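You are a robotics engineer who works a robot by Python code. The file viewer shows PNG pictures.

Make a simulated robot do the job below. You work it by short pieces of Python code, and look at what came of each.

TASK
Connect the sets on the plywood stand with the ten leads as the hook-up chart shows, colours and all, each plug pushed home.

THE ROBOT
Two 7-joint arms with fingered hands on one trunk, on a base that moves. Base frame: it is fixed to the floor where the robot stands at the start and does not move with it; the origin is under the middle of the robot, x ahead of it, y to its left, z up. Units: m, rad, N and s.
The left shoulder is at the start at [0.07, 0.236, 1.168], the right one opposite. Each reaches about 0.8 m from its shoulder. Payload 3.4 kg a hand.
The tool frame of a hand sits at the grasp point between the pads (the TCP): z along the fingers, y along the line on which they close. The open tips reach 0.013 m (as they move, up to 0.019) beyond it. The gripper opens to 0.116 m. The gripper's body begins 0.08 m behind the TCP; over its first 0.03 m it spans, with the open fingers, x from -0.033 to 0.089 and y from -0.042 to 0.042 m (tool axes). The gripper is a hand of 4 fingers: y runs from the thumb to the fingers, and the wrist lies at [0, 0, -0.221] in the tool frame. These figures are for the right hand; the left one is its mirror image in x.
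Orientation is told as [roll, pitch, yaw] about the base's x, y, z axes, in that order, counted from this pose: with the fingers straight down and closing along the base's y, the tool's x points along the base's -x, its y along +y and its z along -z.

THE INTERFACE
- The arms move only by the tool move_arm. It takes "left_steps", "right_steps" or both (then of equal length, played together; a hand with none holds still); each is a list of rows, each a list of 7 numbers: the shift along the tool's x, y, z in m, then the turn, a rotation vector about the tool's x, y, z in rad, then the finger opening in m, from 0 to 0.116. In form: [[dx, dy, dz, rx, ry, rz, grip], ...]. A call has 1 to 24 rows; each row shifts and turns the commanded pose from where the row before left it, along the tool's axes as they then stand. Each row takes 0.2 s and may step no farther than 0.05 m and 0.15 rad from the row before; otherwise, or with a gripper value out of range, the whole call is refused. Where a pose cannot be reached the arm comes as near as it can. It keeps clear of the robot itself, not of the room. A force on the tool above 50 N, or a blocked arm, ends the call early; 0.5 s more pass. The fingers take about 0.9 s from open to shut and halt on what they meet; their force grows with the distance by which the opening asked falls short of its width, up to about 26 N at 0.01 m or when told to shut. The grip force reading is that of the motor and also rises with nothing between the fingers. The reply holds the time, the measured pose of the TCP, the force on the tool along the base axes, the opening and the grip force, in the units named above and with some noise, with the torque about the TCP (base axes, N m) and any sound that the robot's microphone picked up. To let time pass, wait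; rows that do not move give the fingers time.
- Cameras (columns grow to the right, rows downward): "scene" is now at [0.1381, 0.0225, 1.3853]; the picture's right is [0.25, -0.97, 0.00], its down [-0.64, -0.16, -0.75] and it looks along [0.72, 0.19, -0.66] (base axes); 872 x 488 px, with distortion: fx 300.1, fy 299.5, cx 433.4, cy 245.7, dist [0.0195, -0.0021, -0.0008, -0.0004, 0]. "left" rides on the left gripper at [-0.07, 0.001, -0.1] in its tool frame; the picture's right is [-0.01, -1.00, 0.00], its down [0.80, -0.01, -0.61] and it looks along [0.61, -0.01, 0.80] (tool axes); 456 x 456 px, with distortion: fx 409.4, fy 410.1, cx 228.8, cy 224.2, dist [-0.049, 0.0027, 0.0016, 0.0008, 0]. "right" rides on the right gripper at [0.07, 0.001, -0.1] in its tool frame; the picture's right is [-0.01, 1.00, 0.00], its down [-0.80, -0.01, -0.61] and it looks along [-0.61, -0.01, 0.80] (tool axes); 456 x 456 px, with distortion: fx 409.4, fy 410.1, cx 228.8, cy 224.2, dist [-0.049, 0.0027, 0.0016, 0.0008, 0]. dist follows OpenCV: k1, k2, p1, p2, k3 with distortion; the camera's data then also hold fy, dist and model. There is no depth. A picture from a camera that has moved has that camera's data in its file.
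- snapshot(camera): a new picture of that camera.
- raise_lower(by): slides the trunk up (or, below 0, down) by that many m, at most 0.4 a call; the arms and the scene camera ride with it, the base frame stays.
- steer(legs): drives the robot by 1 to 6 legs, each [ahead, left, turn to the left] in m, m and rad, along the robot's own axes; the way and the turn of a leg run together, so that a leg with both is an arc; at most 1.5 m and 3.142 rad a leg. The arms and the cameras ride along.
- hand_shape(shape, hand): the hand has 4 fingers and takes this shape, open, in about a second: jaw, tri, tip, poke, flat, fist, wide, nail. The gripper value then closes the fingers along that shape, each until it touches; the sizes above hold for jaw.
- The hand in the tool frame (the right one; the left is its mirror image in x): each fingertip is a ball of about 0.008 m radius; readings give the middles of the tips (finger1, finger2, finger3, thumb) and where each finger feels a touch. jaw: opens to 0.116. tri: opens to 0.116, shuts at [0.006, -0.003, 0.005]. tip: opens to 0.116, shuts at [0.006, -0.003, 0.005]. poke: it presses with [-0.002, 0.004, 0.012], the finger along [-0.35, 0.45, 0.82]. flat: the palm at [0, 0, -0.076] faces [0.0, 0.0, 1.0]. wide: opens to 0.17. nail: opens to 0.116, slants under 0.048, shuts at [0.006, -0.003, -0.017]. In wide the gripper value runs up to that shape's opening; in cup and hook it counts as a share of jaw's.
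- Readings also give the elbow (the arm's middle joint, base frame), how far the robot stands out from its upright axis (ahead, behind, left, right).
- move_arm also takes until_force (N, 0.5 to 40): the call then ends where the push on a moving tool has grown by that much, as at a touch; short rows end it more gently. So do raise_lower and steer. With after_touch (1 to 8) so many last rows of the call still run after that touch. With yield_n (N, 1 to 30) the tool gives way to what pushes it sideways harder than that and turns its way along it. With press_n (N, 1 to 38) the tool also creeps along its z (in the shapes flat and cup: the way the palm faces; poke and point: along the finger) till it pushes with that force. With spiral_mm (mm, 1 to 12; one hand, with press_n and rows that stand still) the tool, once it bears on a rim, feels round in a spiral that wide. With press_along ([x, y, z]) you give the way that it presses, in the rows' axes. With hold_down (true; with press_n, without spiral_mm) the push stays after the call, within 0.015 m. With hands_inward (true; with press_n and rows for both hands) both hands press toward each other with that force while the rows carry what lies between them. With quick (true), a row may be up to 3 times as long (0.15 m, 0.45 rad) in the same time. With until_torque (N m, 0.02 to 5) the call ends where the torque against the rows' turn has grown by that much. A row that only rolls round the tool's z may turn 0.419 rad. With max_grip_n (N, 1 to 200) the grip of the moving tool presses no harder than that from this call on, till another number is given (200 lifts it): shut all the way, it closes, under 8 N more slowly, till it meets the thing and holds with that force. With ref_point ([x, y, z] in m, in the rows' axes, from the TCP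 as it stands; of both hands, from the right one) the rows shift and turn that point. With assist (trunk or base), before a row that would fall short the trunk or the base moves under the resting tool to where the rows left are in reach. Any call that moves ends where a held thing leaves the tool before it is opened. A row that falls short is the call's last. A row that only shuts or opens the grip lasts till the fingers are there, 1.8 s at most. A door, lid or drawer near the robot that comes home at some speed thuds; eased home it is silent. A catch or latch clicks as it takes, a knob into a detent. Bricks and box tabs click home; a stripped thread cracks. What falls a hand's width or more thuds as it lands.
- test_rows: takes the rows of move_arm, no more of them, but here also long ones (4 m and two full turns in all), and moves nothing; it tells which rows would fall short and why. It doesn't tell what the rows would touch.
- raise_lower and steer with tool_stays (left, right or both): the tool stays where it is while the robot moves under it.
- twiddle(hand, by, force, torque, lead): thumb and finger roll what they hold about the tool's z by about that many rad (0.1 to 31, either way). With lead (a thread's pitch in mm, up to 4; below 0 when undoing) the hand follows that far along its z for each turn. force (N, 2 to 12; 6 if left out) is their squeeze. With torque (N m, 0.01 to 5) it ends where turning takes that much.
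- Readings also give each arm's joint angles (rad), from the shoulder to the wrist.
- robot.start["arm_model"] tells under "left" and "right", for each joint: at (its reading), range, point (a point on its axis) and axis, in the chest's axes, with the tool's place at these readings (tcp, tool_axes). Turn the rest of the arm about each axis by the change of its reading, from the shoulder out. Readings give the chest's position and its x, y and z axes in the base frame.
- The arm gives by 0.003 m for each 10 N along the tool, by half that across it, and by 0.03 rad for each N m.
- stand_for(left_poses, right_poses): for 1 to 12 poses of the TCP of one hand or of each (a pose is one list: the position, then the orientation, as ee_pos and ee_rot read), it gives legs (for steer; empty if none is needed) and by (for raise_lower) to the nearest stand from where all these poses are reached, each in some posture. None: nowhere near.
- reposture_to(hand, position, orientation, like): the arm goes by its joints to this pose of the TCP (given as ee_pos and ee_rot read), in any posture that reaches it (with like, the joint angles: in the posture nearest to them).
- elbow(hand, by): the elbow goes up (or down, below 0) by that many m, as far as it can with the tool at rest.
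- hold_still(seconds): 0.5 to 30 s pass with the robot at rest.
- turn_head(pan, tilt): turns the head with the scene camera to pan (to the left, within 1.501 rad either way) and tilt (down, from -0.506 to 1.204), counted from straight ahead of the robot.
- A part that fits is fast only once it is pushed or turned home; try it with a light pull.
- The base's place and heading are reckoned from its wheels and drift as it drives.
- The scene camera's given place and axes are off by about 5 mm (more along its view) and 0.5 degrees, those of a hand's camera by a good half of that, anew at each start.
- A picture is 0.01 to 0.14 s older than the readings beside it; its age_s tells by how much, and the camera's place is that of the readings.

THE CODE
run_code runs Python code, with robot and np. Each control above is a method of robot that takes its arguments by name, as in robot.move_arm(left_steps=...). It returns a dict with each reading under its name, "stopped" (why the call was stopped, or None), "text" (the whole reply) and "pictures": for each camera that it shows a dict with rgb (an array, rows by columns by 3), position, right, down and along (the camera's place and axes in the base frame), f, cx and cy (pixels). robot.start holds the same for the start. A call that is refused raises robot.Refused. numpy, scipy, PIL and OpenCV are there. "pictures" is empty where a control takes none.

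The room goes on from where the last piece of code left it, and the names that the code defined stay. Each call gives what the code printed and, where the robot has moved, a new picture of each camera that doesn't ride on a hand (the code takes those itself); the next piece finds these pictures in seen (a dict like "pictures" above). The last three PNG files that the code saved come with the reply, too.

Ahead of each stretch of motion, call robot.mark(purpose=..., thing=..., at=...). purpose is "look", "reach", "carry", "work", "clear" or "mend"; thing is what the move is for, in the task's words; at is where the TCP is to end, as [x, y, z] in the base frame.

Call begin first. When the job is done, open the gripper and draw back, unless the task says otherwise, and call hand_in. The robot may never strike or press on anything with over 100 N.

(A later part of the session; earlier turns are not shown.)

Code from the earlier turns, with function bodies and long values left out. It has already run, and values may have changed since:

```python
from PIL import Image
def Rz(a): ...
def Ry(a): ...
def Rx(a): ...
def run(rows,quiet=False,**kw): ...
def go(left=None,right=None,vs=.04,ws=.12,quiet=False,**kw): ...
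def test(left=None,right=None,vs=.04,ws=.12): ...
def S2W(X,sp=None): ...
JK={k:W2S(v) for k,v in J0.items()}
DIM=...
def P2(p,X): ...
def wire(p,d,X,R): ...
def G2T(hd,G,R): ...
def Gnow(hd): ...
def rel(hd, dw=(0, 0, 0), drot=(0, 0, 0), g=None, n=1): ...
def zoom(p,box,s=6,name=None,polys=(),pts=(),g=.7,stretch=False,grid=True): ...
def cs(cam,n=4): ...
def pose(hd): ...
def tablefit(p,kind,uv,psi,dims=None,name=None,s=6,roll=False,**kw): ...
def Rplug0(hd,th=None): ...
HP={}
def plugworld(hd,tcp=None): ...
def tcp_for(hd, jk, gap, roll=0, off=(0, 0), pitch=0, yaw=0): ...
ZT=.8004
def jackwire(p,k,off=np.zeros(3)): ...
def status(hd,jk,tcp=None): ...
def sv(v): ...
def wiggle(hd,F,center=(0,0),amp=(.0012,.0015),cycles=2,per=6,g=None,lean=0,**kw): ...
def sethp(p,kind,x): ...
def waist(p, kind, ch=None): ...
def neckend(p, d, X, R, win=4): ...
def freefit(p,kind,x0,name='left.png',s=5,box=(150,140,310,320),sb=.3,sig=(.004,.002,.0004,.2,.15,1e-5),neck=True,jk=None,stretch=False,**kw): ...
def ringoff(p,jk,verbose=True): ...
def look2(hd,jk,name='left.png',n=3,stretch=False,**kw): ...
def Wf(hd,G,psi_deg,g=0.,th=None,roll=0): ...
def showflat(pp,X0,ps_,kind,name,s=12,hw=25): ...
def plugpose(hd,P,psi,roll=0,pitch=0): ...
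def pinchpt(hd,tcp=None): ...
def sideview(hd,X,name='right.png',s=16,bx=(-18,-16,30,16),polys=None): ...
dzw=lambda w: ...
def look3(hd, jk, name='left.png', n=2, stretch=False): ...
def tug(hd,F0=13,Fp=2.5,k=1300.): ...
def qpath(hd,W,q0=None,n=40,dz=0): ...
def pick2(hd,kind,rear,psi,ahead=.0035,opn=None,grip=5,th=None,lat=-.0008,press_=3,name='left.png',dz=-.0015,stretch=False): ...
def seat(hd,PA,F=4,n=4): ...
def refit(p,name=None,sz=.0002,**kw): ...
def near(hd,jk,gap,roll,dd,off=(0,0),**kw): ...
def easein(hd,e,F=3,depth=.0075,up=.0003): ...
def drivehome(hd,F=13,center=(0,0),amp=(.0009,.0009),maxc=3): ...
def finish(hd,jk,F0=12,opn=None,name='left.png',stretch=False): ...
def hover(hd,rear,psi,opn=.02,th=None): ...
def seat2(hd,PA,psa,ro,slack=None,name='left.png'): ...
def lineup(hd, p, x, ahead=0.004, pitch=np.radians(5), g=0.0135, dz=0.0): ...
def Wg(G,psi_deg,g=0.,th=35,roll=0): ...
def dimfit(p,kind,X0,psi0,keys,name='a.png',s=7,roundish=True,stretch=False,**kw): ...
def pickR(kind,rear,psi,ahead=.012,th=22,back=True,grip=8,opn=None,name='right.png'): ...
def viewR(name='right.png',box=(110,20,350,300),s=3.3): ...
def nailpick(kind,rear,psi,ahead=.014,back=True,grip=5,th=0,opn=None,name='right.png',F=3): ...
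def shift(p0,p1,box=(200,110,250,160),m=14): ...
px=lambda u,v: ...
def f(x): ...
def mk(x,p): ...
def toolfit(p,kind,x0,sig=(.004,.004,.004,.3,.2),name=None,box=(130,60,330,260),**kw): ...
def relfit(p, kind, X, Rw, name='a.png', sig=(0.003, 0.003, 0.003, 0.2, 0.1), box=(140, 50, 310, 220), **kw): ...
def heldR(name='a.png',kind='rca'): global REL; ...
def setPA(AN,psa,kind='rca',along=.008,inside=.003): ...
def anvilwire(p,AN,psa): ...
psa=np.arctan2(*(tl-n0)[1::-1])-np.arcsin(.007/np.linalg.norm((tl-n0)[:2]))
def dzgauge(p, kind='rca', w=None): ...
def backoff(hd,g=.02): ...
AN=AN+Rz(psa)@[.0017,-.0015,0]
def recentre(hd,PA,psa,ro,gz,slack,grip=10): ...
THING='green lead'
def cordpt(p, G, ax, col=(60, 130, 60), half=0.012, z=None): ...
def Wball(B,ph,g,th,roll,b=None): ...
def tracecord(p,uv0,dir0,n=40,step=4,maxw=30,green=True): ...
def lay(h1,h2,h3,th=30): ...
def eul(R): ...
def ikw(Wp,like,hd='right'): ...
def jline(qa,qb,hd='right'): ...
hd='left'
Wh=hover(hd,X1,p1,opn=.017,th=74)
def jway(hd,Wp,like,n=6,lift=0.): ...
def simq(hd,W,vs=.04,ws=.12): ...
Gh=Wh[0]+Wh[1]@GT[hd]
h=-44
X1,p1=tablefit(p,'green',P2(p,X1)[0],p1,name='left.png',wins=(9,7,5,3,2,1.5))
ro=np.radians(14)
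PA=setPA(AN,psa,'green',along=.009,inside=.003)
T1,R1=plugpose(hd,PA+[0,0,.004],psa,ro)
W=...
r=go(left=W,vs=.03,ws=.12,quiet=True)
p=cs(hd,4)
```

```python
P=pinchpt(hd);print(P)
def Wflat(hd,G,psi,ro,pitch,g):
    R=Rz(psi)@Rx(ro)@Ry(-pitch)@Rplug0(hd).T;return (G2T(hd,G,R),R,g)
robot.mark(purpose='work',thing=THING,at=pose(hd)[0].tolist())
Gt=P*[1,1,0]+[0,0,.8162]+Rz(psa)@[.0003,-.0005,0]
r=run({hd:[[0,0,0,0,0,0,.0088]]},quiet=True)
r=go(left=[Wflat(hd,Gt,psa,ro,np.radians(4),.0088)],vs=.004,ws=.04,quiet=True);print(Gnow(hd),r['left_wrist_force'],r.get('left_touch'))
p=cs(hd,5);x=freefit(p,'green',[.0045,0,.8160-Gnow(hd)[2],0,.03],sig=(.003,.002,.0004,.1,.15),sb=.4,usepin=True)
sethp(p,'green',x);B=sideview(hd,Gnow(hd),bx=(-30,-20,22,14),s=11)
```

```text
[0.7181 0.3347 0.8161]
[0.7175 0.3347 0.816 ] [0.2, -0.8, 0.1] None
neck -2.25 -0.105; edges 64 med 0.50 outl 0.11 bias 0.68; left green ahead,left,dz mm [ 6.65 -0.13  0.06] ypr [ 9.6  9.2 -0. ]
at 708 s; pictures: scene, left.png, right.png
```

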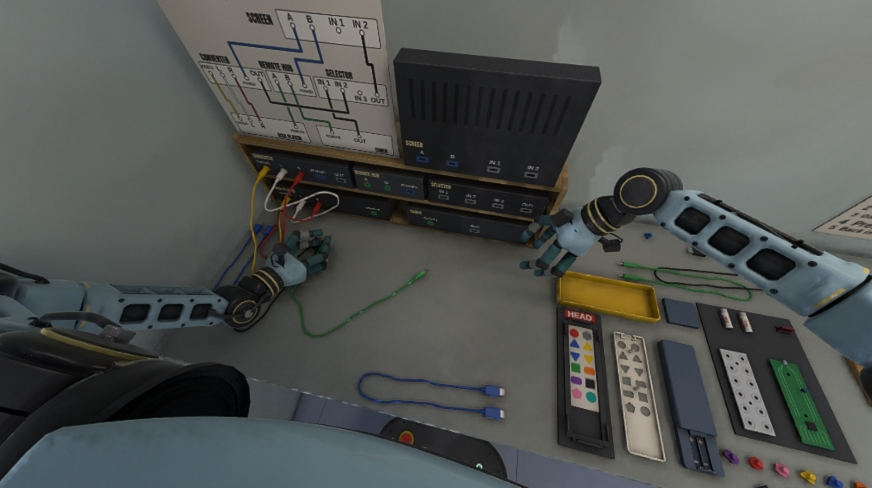

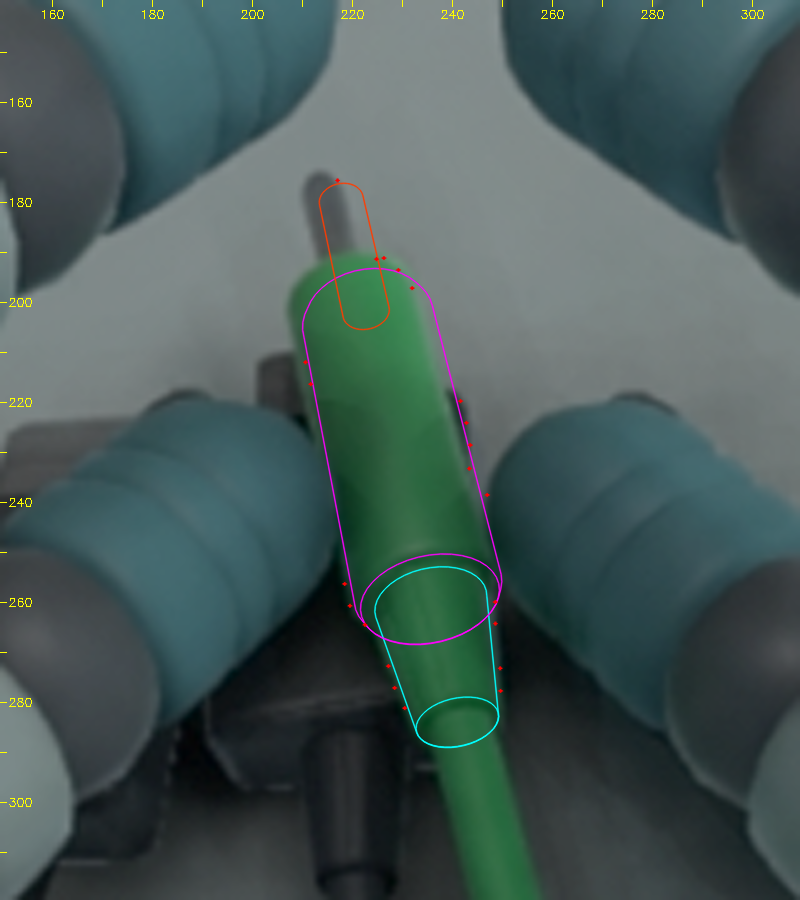

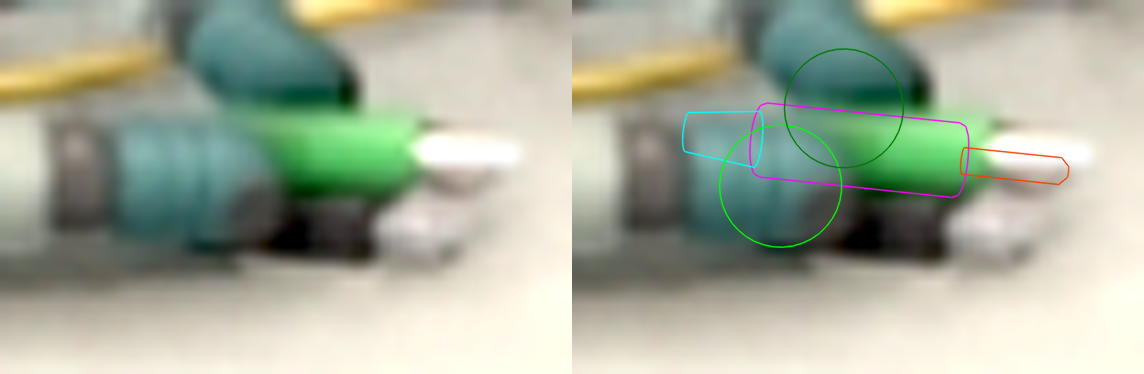

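```python
x=freefit(p,'green',[.0055,0,0,np.radians(12),np.radians(5)],sig=(.003,.002,.0004,.1,.05),sb=.4,usepin=True,name='a.png')
x[2]=-.0003
r=lineup(hd,p,x,ahead=.0045,pitch=max(x[4],np.radians(4)),g=.0088);print(Gnow(hd),r['left_wrist_force'],r.get('left_touch'))
p=cs(hd,4);x=freefit(p,'green',[.0045,0,0,np.radians(3),x[4]],sig=(.003,.002,.0004,.15,.05),sb=.4,usepin=True)
```

```text
neck 2.375 -0.139; edges 114 med 0.27 outl 0.12 bias -0.43; left green ahead,left,dz mm [6.03 0.53 0.  ] ypr [11.4  5.6  0. ]
[0.7175 0.3349 0.8162] [0.4, -1.1, -0.6] None
neck 1.0 -0.227; edges 126 med 0.44 outl 0.20 bias 0.10; left green ahead,left,dz mm [4.19 0.06 0.16] ypr [2.5 6.7 0. ]
at 711 s; pictures: scene, a.png, left.png
```

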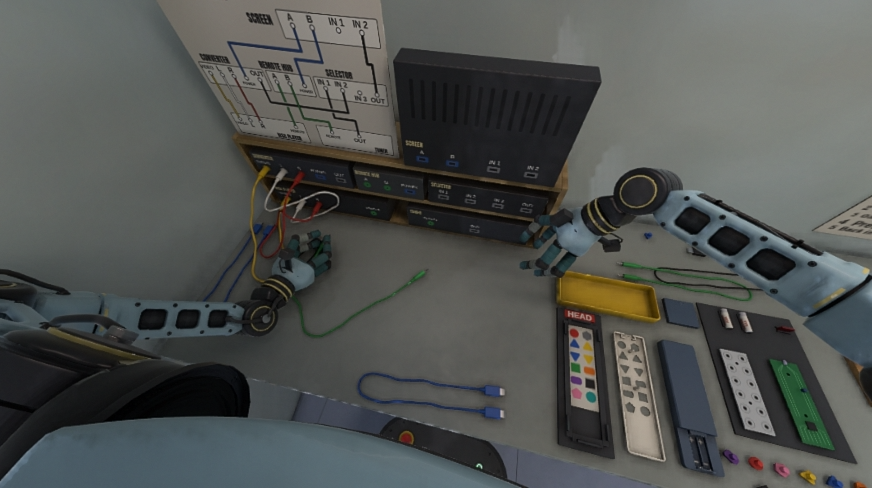

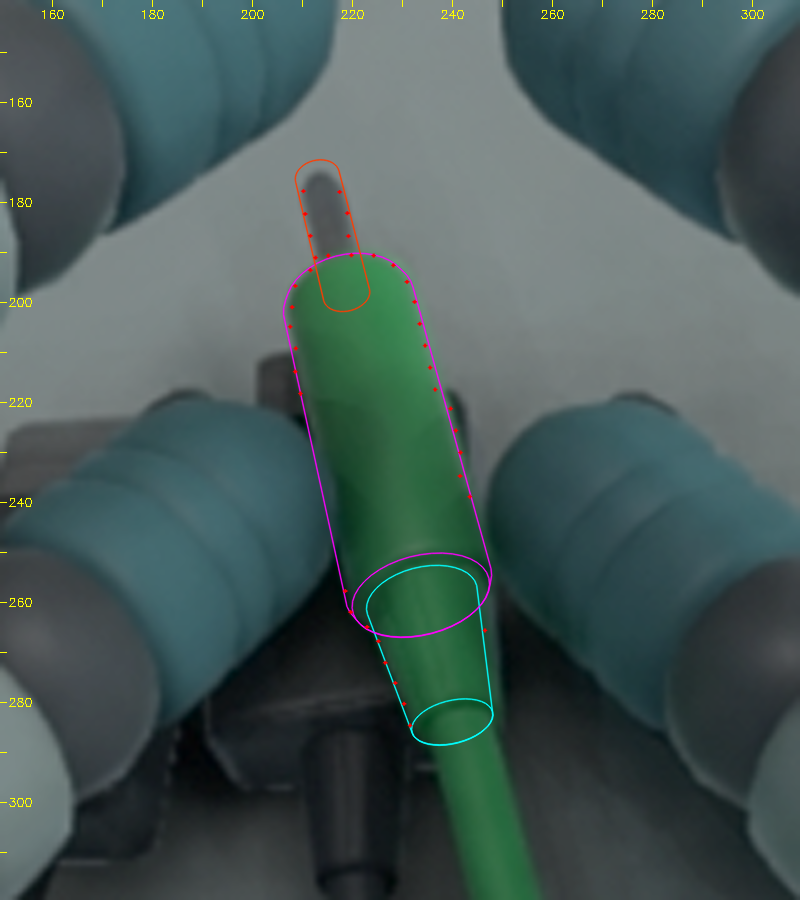

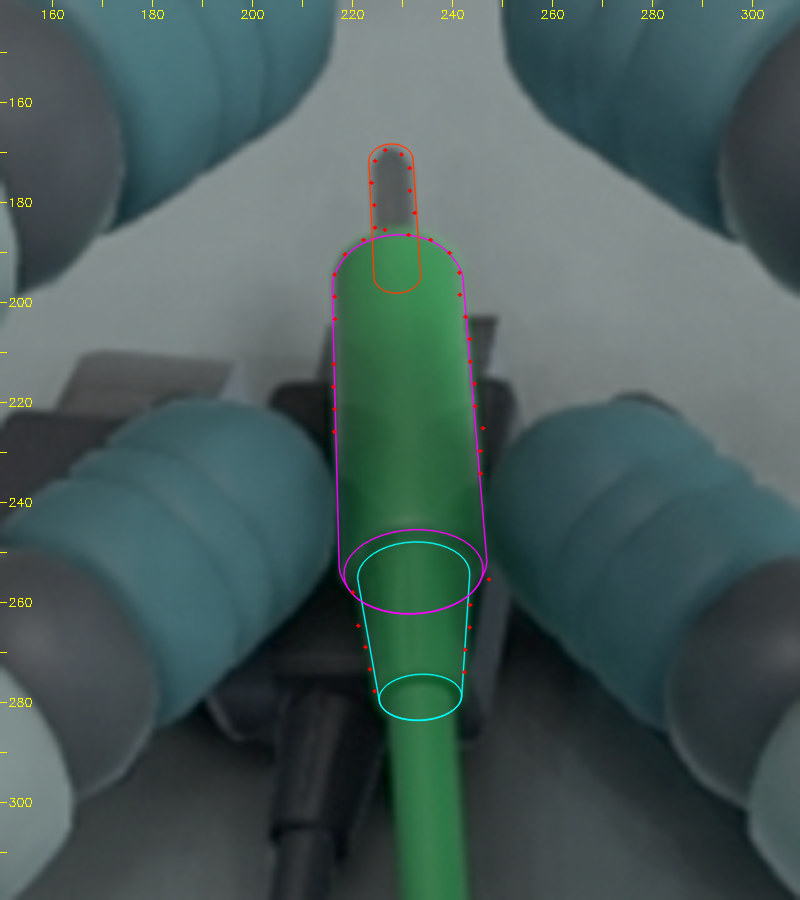

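```python
r=run({hd:[[0,0,0,0,0,0,0.]]*3},max_grip_n=10,quiet=True);print(Gnow(hd),r['left_wrist_force'],r['left_gripper_force'],r['left_fingertips'])
p=cs(hd,4);dz=dzgauge(p,'green');x=freefit(p,'green',x,sig=(.003,.002,.0003,.1,.05),sb=.4,usepin=True);sethp(p,'green',x)
B=sideview(hd,Gnow(hd),bx=(-30,-20,22,14),s=11)
```

```text
[0.7177 0.3349 0.8164] [1.3, 0.0, 1.0] 9.7 [[-0.0187, 0.0045, 0.0025], [0.0187, 0.0103, 0.0036], [0.0192, -0.0103, 0.0047], [-0.0187, -0.0056, 0.003]]
waist 17.1 half-gap 10.30 -> dz -1.2 touch [None, [0.0188, 0.0049, 0.0037], [0.0194, -0.0054, 0.0041], None]
neck -3.75 -0.274; edges 90 med 0.31 outl 0.20 bias 0.02; left green ahead,left,dz mm [3.57 0.21 0.2 ] ypr [1.6 6.  0. ]
at 715 s; pictures: scene, left.png, right.png
```

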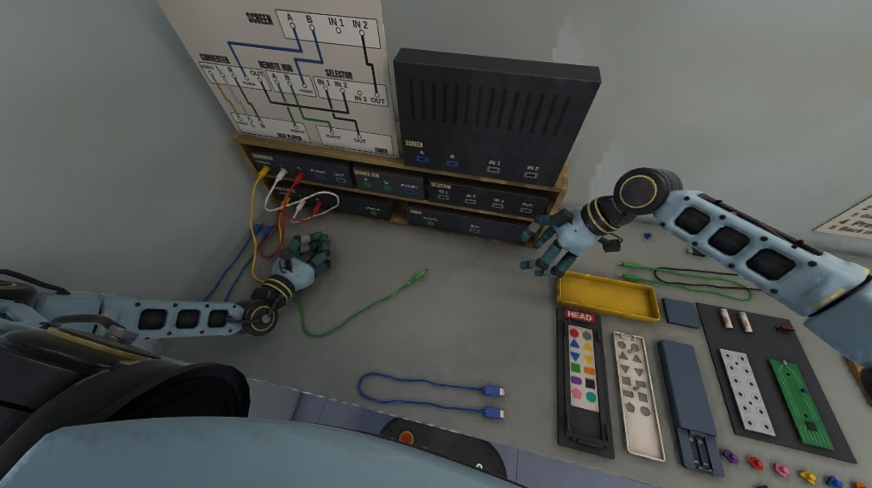

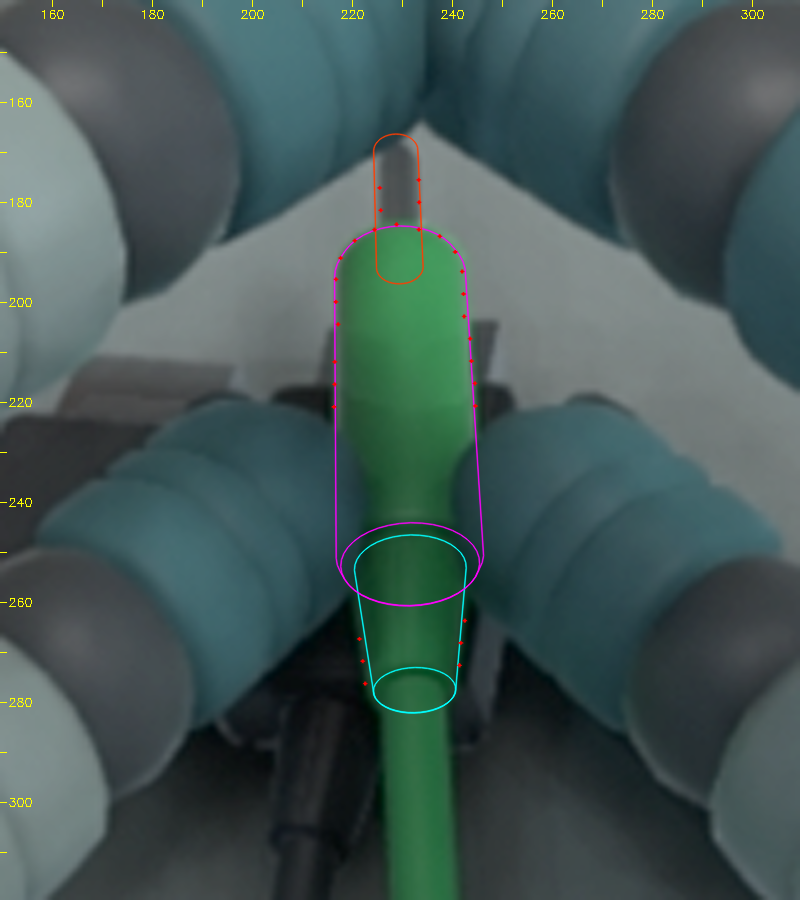

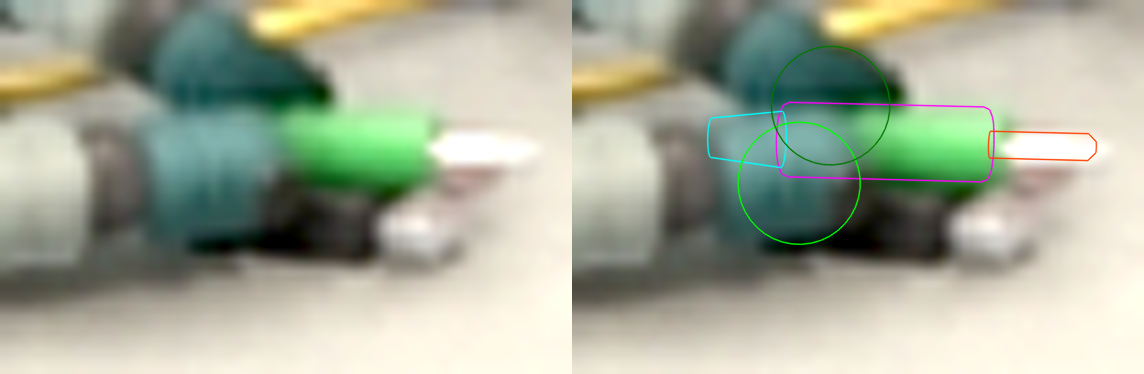

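```python
HP[hd]['f'][2]=-.0007;x=refit(p,usepin=True,sb=.4)
jk='dpRem';RO=np.radians(12);o,R=pose(hd);pt,Rt=tcp_for(hd,jk,.005,roll=RO,off=(0,.006))
W=[(o+[0,0,.016],R,0.),(pt+sv([-.025,.015,.003]),Rt,0.),(pt,Rt,0.)]
robot.mark(purpose='carry',thing=THING,at=pt.tolist())
r=go(left=W,vs=.018,ws=.08,quiet=True);print(r['left_wrist_force'])
p=cs(hd,4);dz=dzgauge(p,'green');x=refit(p,usepin=True,sb=.4);p,e,dd=look3(hd,jk)
def sidej(hd,jk,name='right.png',s=14,dd=np.zeros(3)):
    B=cs('right',12);J=S2W(JK[jk]);c=P2(B,J)[0];box=(c[0]-10,c[1]-17,c[0]+50,c[1]+19)
    pl=wire(B,DIM[HP[hd]['kind']],*plugworld(hd)[:2])+jackwire(B,jk,dd)[:1]
    im=np.vstack([zoom(B,box,s,None,pl,grid=False,stretch=99.7),zoom(B,box,s,None,grid=False,stretch=99.7)]);Image.fromarray(np.ascontiguousarray(im[::-1,::-1])).save(name);return B
B=sidej(hd,jk)
```

```text
neck -3.0 0.261; edges 95 med 0.38 outl 0.15 bias 0.08; left green ahead,left,dz mm [ 3.44  0.24 -0.68] ypr [1.5 4.3 0. ]
[0.0, -0.1, 0.0]
waist 16.6 half-gap 10.30 -> dz -1.5 touch [None, [0.0185, 0.0046, 0.0054], [0.0195, -0.0033, 0.0044], None]
neck None 0.000; edges 98 med 0.26 outl 0.02 bias -0.12; left green ahead,left,dz mm [ 4.04  0.39 -0.68] ypr [-0.3  0.3  0. ]
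tip-jack mm (in,left,up) [-5.67  0.53  9.74] ypr [-2.4 -3.7 12.4]
ring shift px [-2.47  0.21] n 24 med 0.18
  by ring [-5.69 -0.5   9.65]  if touching: up=4.11
at 718 s; pictures: scene, left.png, right.png
```

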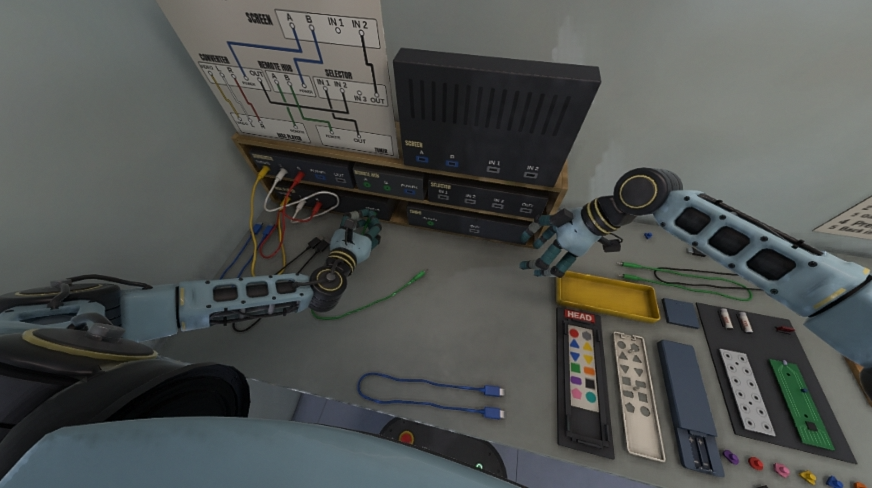

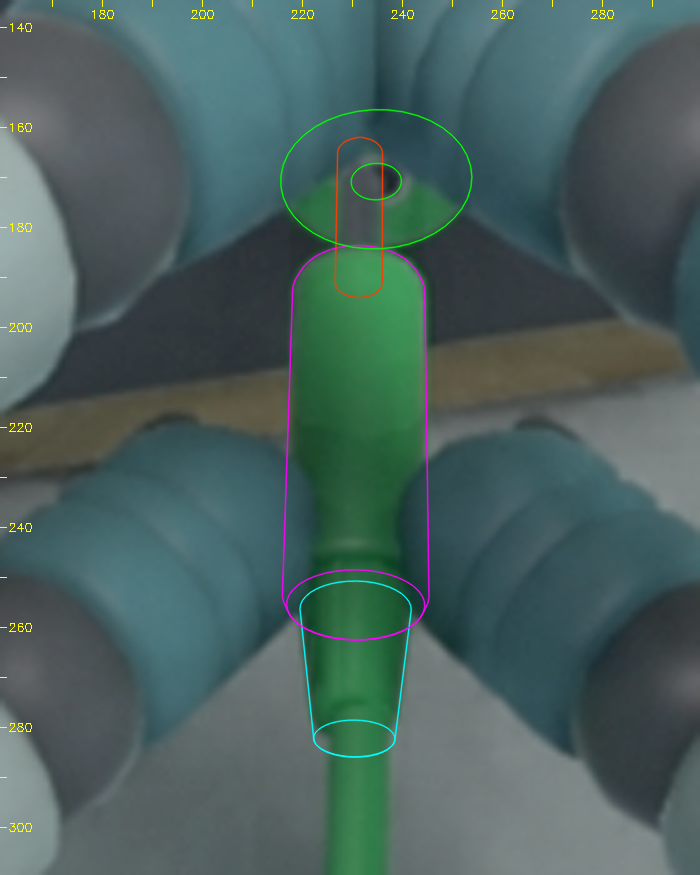

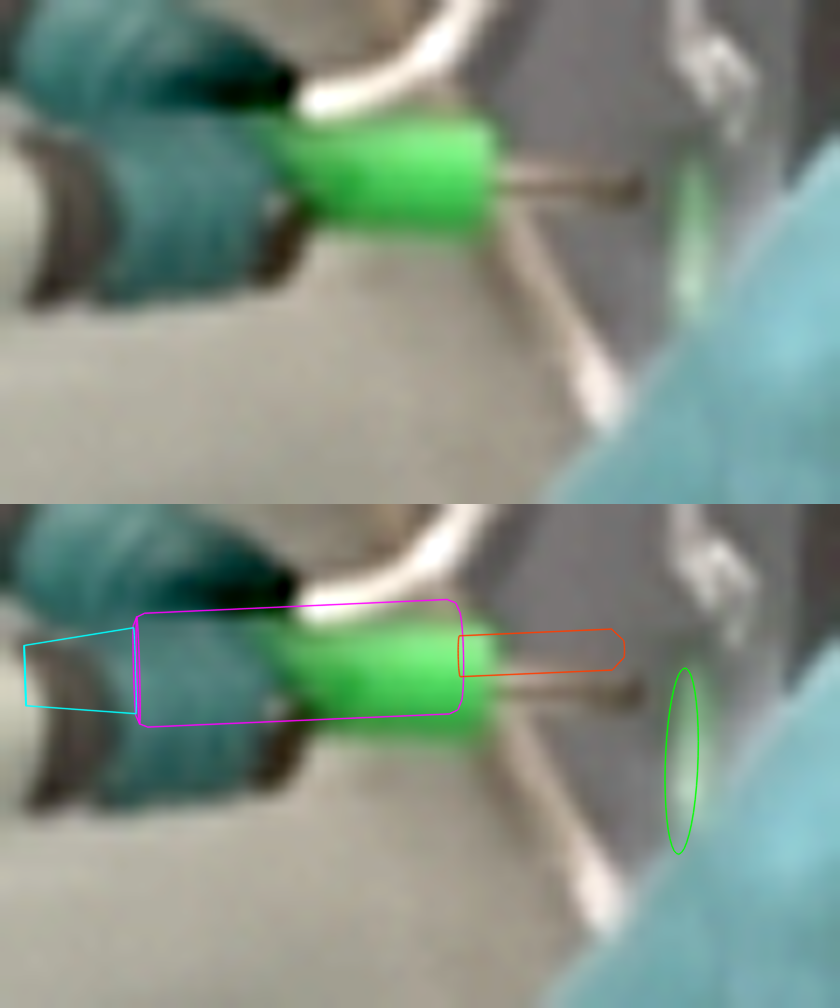

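```python
x=np.array([.0028,.00039,-.001,np.radians(-.3),np.radians(5.3),0]);sethp(p,'green',x);e=status(hd,jk)-dd;print(np.round(e*1e3,2))
robot.mark(purpose='work',thing=THING,at=tcp_for(hd,jk,-.014,roll=RO)[0].tolist())
r=near(hd,jk,.002,RO,dd*.7+[0,0,.0004]);p,e,dd=look3(hd,jk);B=sidej(hd,jk)
```

```text
tip-jack mm (in,left,up) [-4.31  1.3   6.16] ypr [-1.3  1.2 12.4]
[-4.33  0.27  6.07]
tip-jack mm (in,left,up) [-1.84 -2.86  0.21] ypr [-0.4  0.3 12. ]
ring shift px [ 3.32 -0.45] n 11 med 0.22
  by ring [-1.92 -1.5   0.32]  if touching: up=-1.46
at 719 s; pictures: scene, left.png, right.png
```

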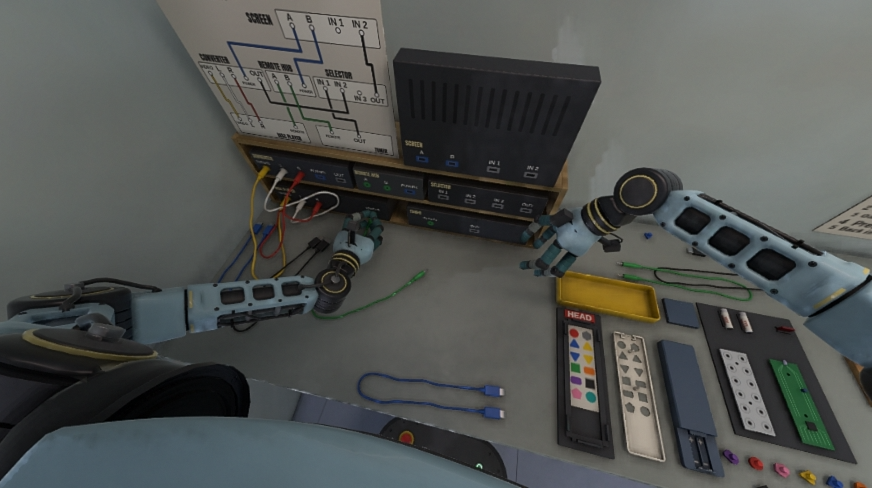

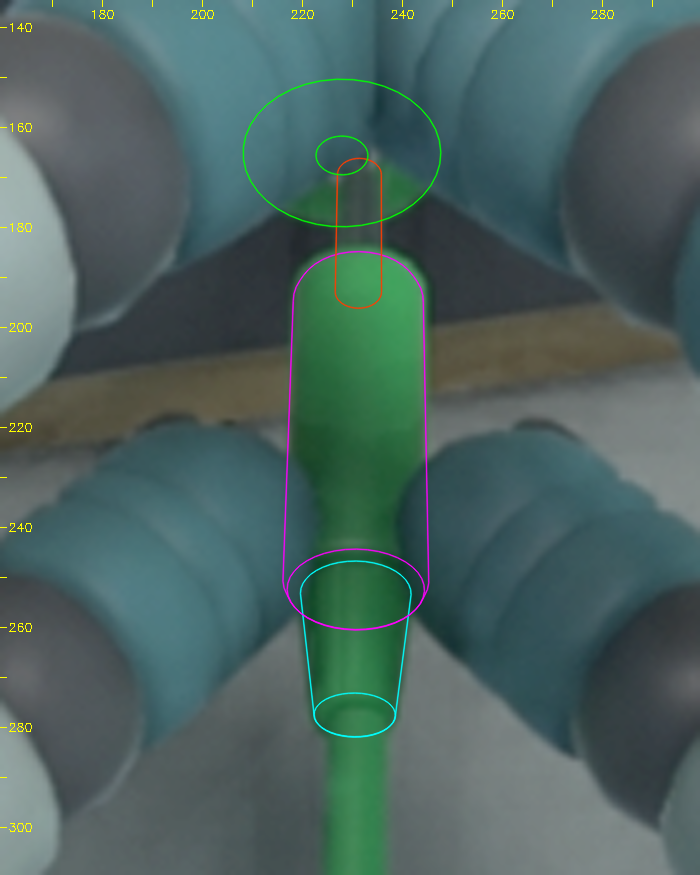

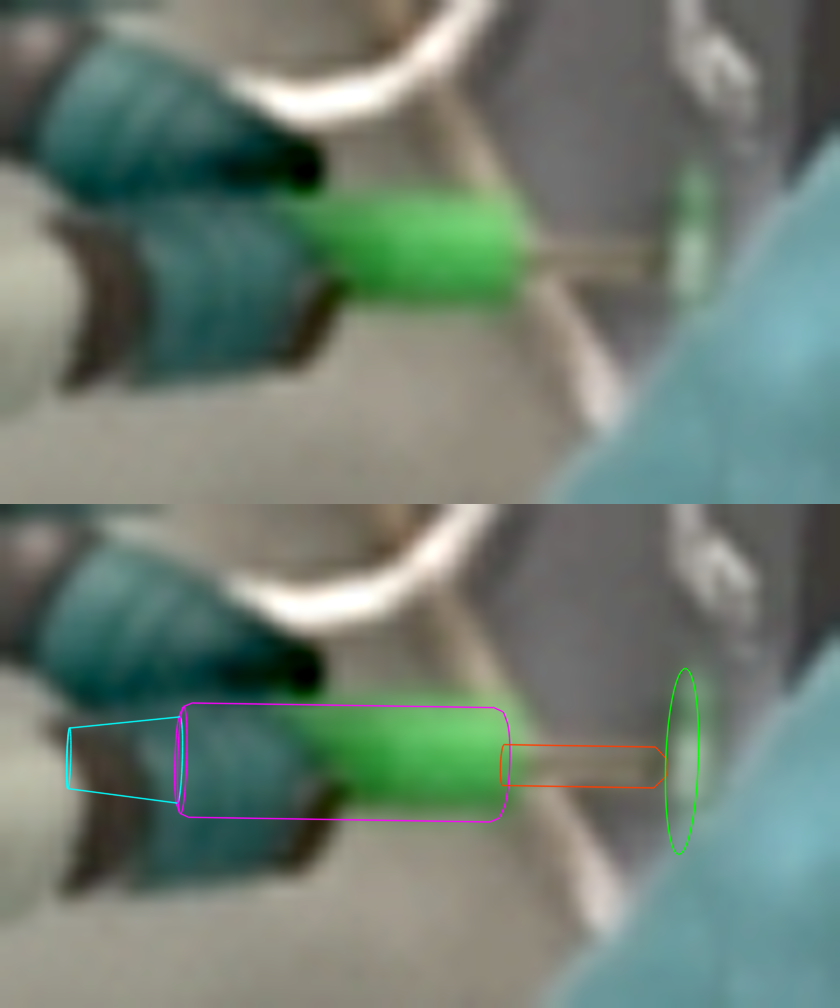

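```python
r=run({hd:rel(hd,sv([0,.0016,0]))+rel(hd,sv([0,0,0]))},quiet=True);p,e,dd=look3(hd,jk,name='a.png')
e0=status(hd,jk);ey=(e0[1]+1e-3*.6+e[1])/2;print('lateral',ey)
if abs(ey)<.0015:
    r=easein(hd,np.array([e[0],ey*.6,e[2]*.5]),F=2.5,depth=.010,up=0);print(r['stopped'],r['left_wrist_force'],r.get('left_touch'));p,e,dd=look3(hd,jk);B=sidej(hd,jk)
```

```text
tip-jack mm (in,left,up) [-1.37  1.62 -0.65] ypr [-0.4  0.4 11.9]
ring shift px [-3.89  0.04] n 8 med 0.13
  by ring [-1.46  0.07 -0.85]  if touching: up=-2.20
tip-jack mm (in,left,up) [-1.37  1.62 -0.65] ypr [-0.4  0.4 11.9]
lateral 0.0011429756421810003
t=721.0 stopped=stopped in row 6 (left hand): the force on the tool changed by as much as was asked; the commanded pose now lies on the row's line, as far along as the tool got
 l p=[0.8015, 0.2424, 0.8557] e=[0.754, -1.264, -0.652] F=[-0.6, 0.0, -0.2] gap=0.0025 gf=9.6 elb=[0.393, 0.3861, 1.0673] q=[0.24, 1.03, -1.06, 1.81, -0.9, -0.9, -2.9]
 r p=[0.773, -0.1406, 0.915] e=[0.002, -0.526, 1.711] F=[0.2, -0.8, 0.3] gap=0.0500 gf=0.1 elb=[0.5664, -0.4567, 1.1504] q=[1.26, 0.67, -1.48, 1.51, 1.77, -1.13, -2.57]
  >> left_touch: [-, [0.0184, 0.0051, 0.0054], [0.0191, -0.0044, 0.0034], -] | left joints allow a turn about the tool's z of: [0.175, -6.283] | stopped in row 6 (left hand): the force on the tool changed by as much as was asked; the commanded pose now lies on the row's line, as far along as the tool got
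stopped in row 6 (left hand): the force on the tool changed by as much as was asked; the commanded pose now lies on the row's line, as far along as the tool got [-0.6, 0.0, -0.2] [None, [0.0184, 0.0051, 0.0054], [0.0191, -0.0044, 0.0034], None]
tip-jack mm (in,left,up) [ 3.65 -0.16 -0.48] ypr [-0.5  0.3 11.8]
ring shift px [-0.39  0.94] n 22 med 0.04
  by ring [ 3.98 -0.35 -0.32]  if touching: up=3.49
at 721 s; pictures: scene, a.png, left.png, right.png
```

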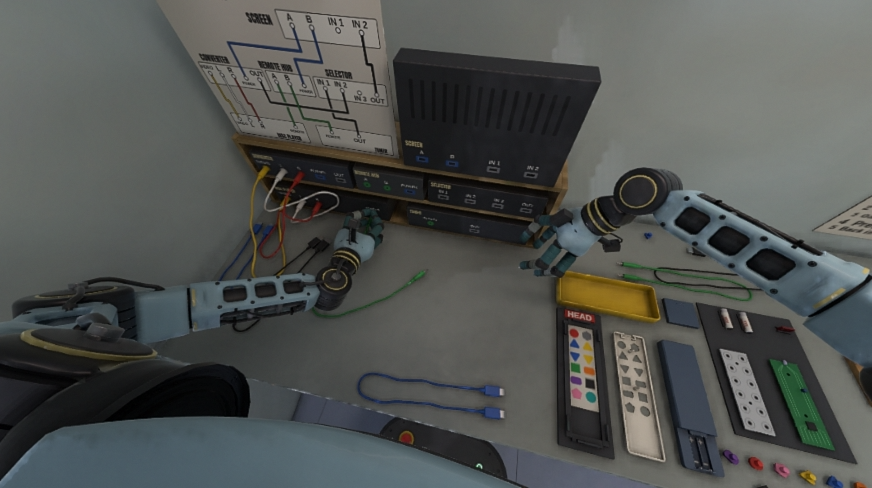

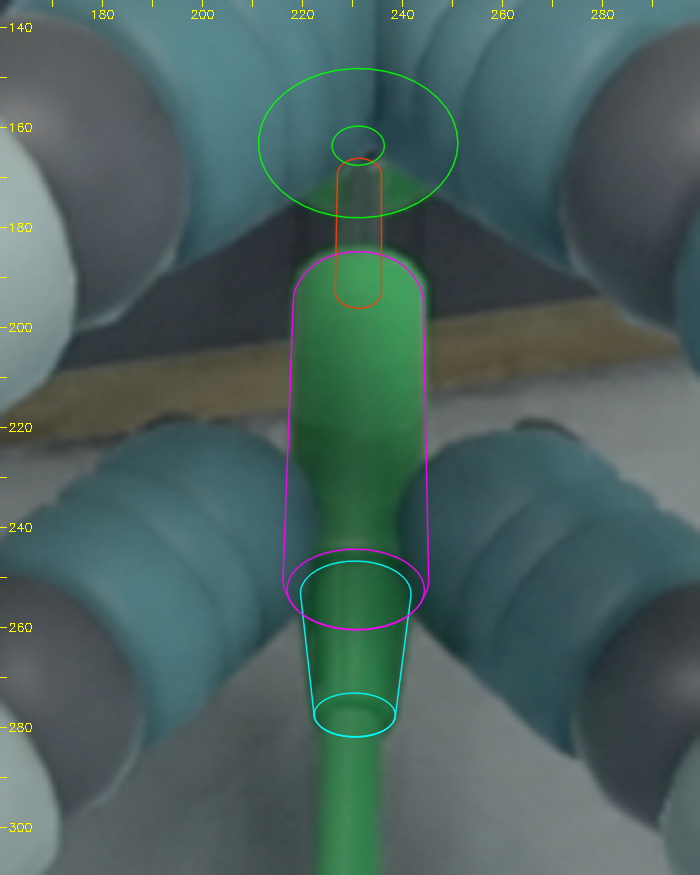

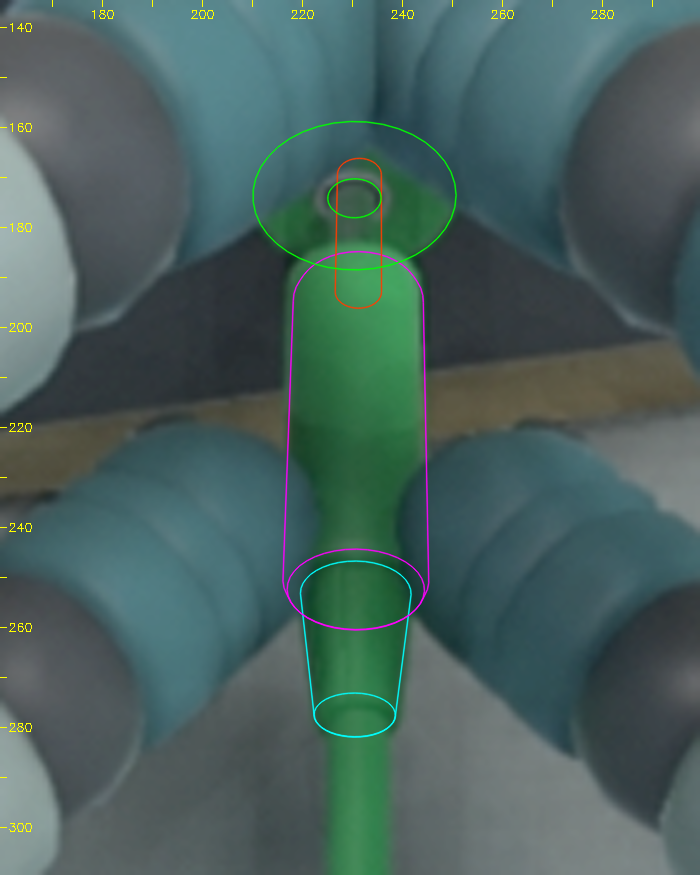

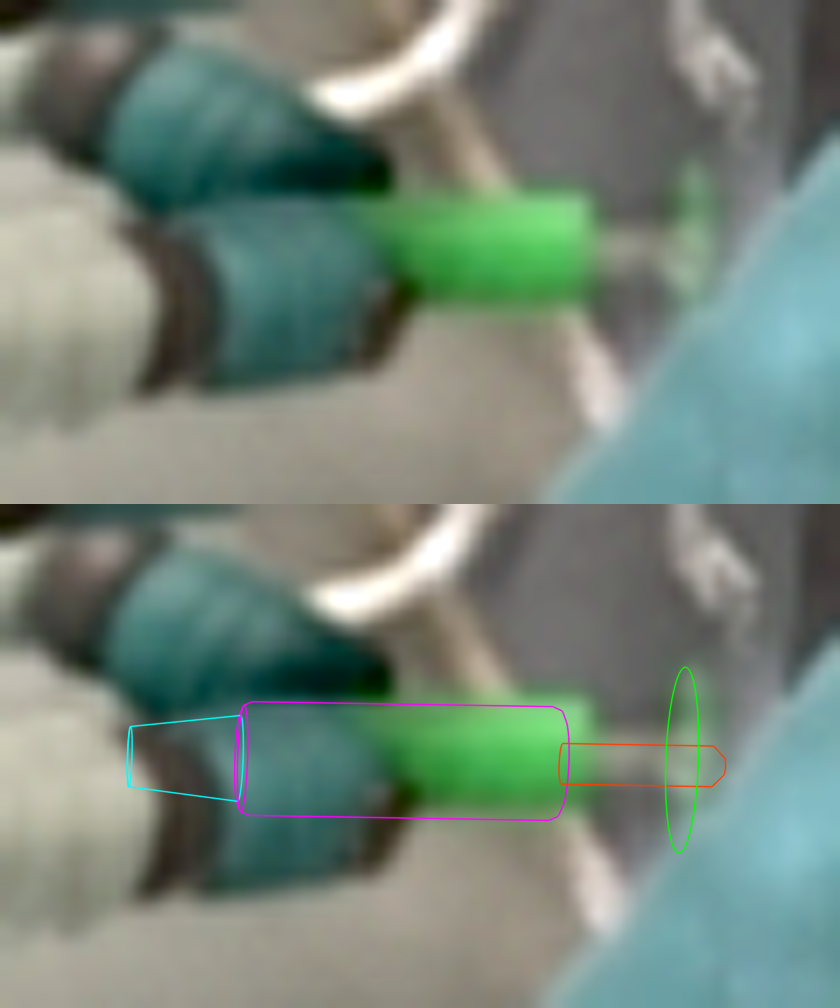

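```python
r=run({hd:rel(hd,sv([0,0,0]))},max_grip_n=20,quiet=True)
r=wiggle(hd,9,amp=(.0007,.0007),cycles=1,quiet=True);print(r['left_wrist_force'],r.get('heard'),r.get('left_touch'),r['stopped']);p,e,dd=look3(hd,jk);print(waist(p,'green'));B=sidej(hd,jk)
```

```text
[-6.3, 0.5, 0.4] None [None, [0.019, 0.0049, 0.0046], [0.0188, -0.0044, 0.0044], None] None
tip-jack mm (in,left,up) [ 9.33 -0.98 -0.14] ypr [-0.4  0.5 12. ]
ring shift px [ 0.23 -1.31] n 41 med 0.23
  by ring [ 8.86 -0.85 -0.36]  if touching: up=8.67
(np.float64(12.650349934895814), np.float64(231.1585998535156))
at 723 s; pictures: scene, left.png, right.png
```

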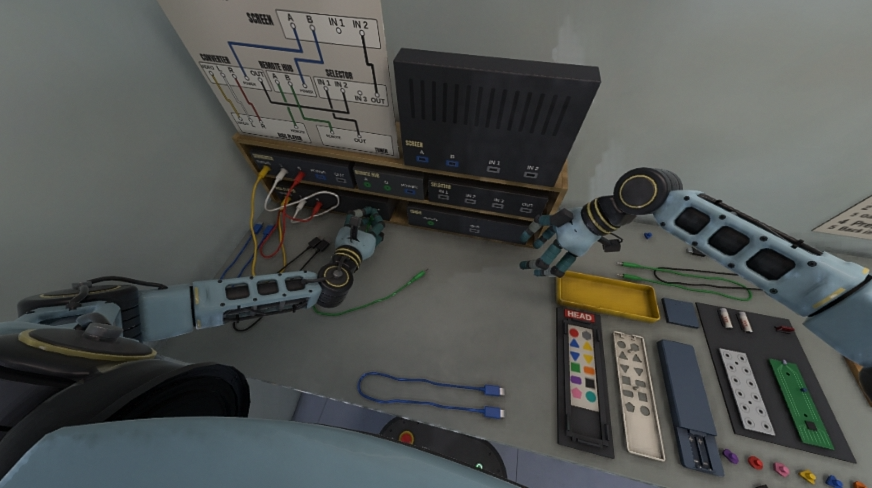

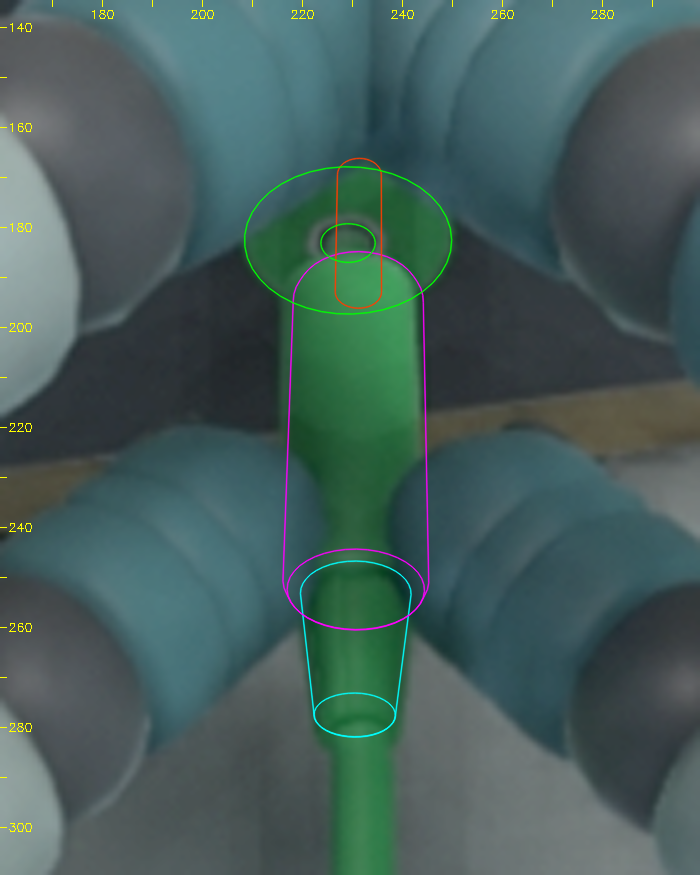

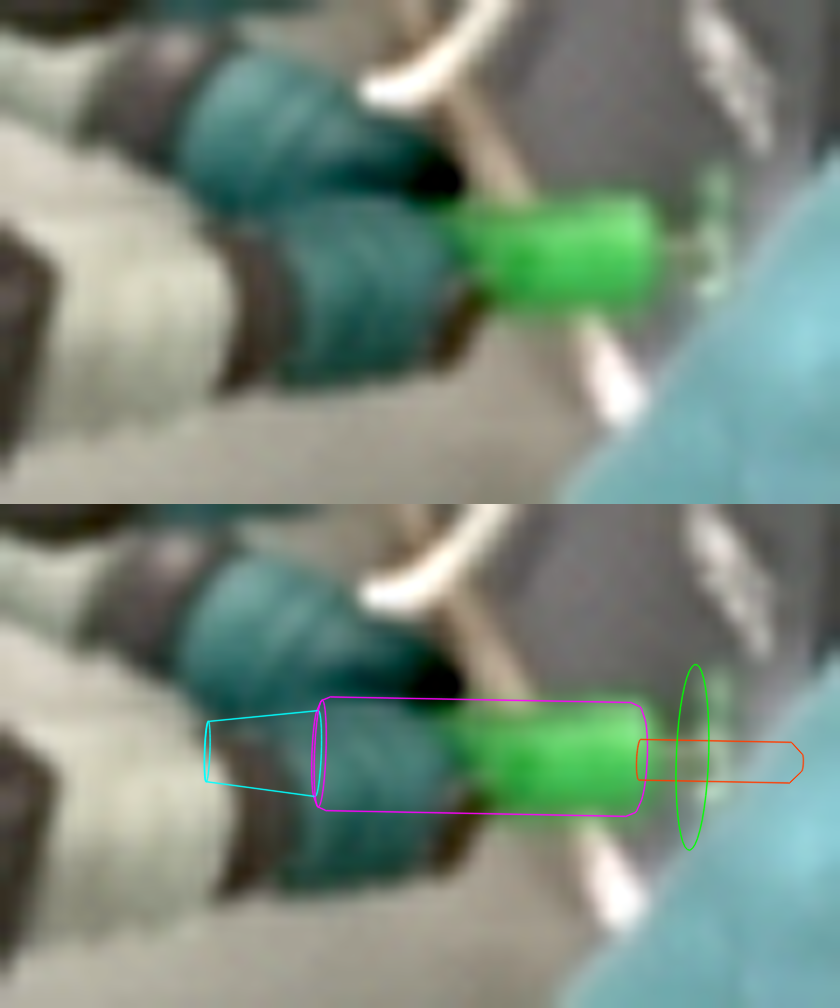

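```python
r=drivehome(hd,10.5,center=(.0005,0),amp=(.0006,.0006),maxc=3);print(r.get('left_touch'));p,e,dd=look3(hd,jk);print(waist(p,'green'));B=sidej(hd,jk)
```

```text
724.9 [-8.5, -0.6, -0.6] [-28.5   0.2 836.7] None None
726.7 [-10.1, -0.7, 1.1] [-28.1   1.7 837.8] None None
728.3 [-11.1, 0.1, 0.9] [-28.    1.4 837.8] None None
[None, [0.0188, 0.005, 0.0039], [0.019, -0.0036, 0.0038], None]
tip-jack mm (in,left,up) [11.22 -0.26  0.03] ypr [-0.4  0.7 11.9]
ring shift px [-0.92 -1.79] n 47 med 0.25
  by ring [10.56 -0.55 -0.33]  if touching: up=10.67
(np.float64(12.032002766927064), np.float64(231.13653564453122))
at 728 s; pictures: scene, left.png, right.png
```

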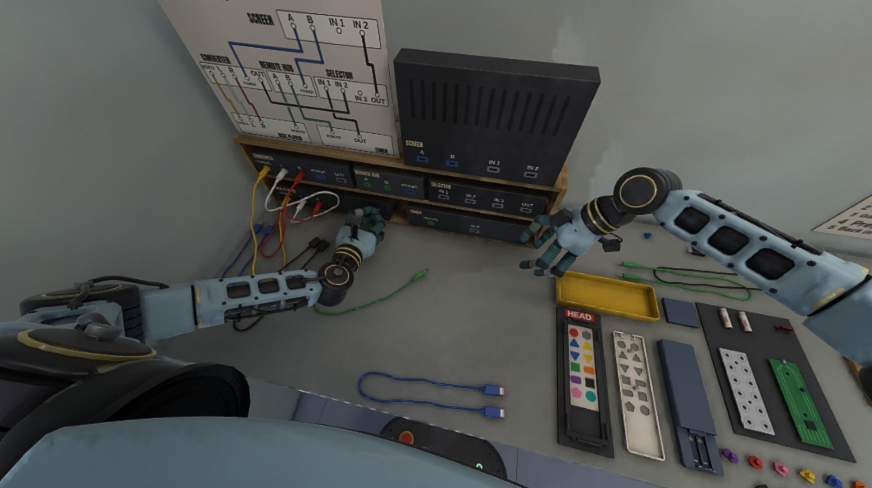

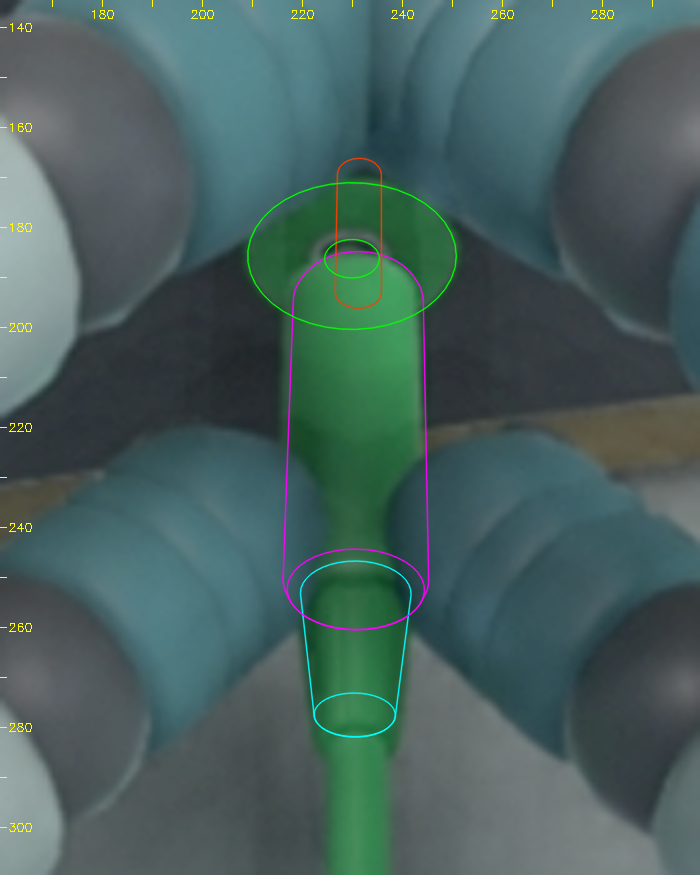

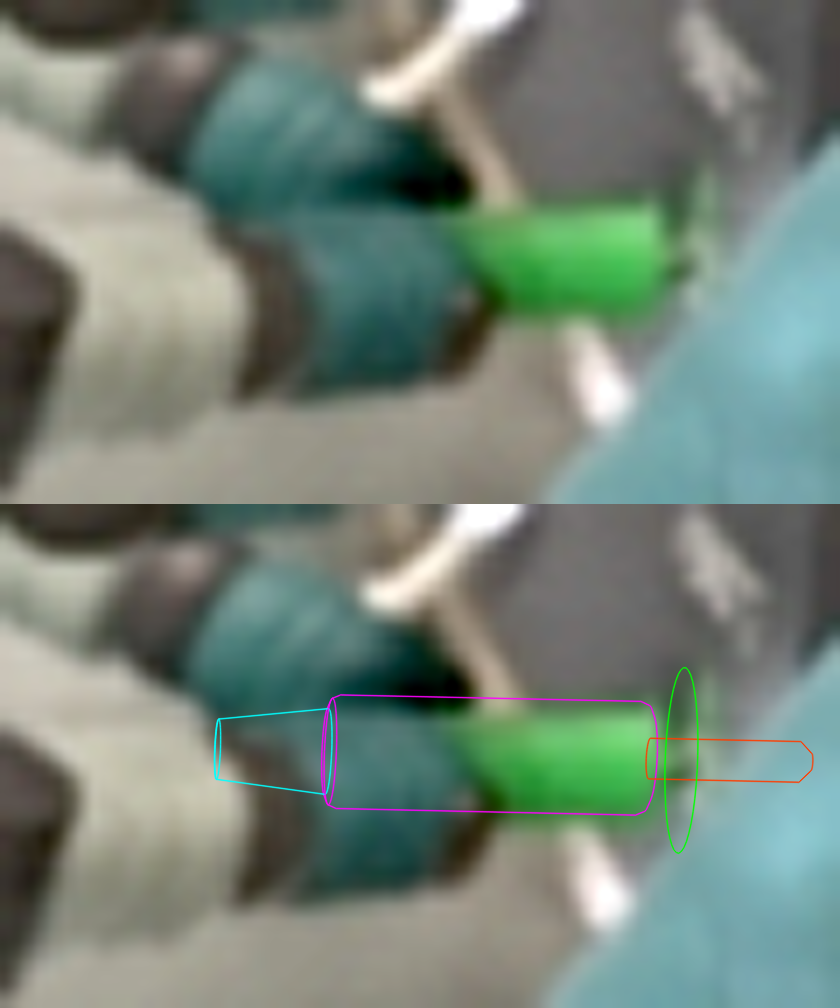

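```python
r=run({hd:rel(hd,sv([0,0,0]))},max_grip_n=200,quiet=True)
r=drivehome(hd,15.5,center=(0,0),amp=(.0006,.0006),maxc=2);print(r.get('left_touch'));p,e,dd=look3(hd,jk);print(waist(p,'green'));B=sidej(hd,jk)
```

```text
730.6 [-10.0, -1.5, 1.0] [-24.2   1.6 837.2] snap None
[None, [0.0192, 0.0049, 0.0046], [0.02, -0.004, 0.0048], None]
tip-jack mm (in,left,up) [15.05 -0.05 -0.6 ] ypr [-0.4  0.7 11.9]
ring shift px [-0.61 -0.24] n 83 med 0.26
  by ring [14.94 -0.27 -0.67]  if touching: up=15.40
(np.float64(10.615219116210938), np.float64(231.1797154744466))
at 731 s; pictures: scene, left.png, right.png
```

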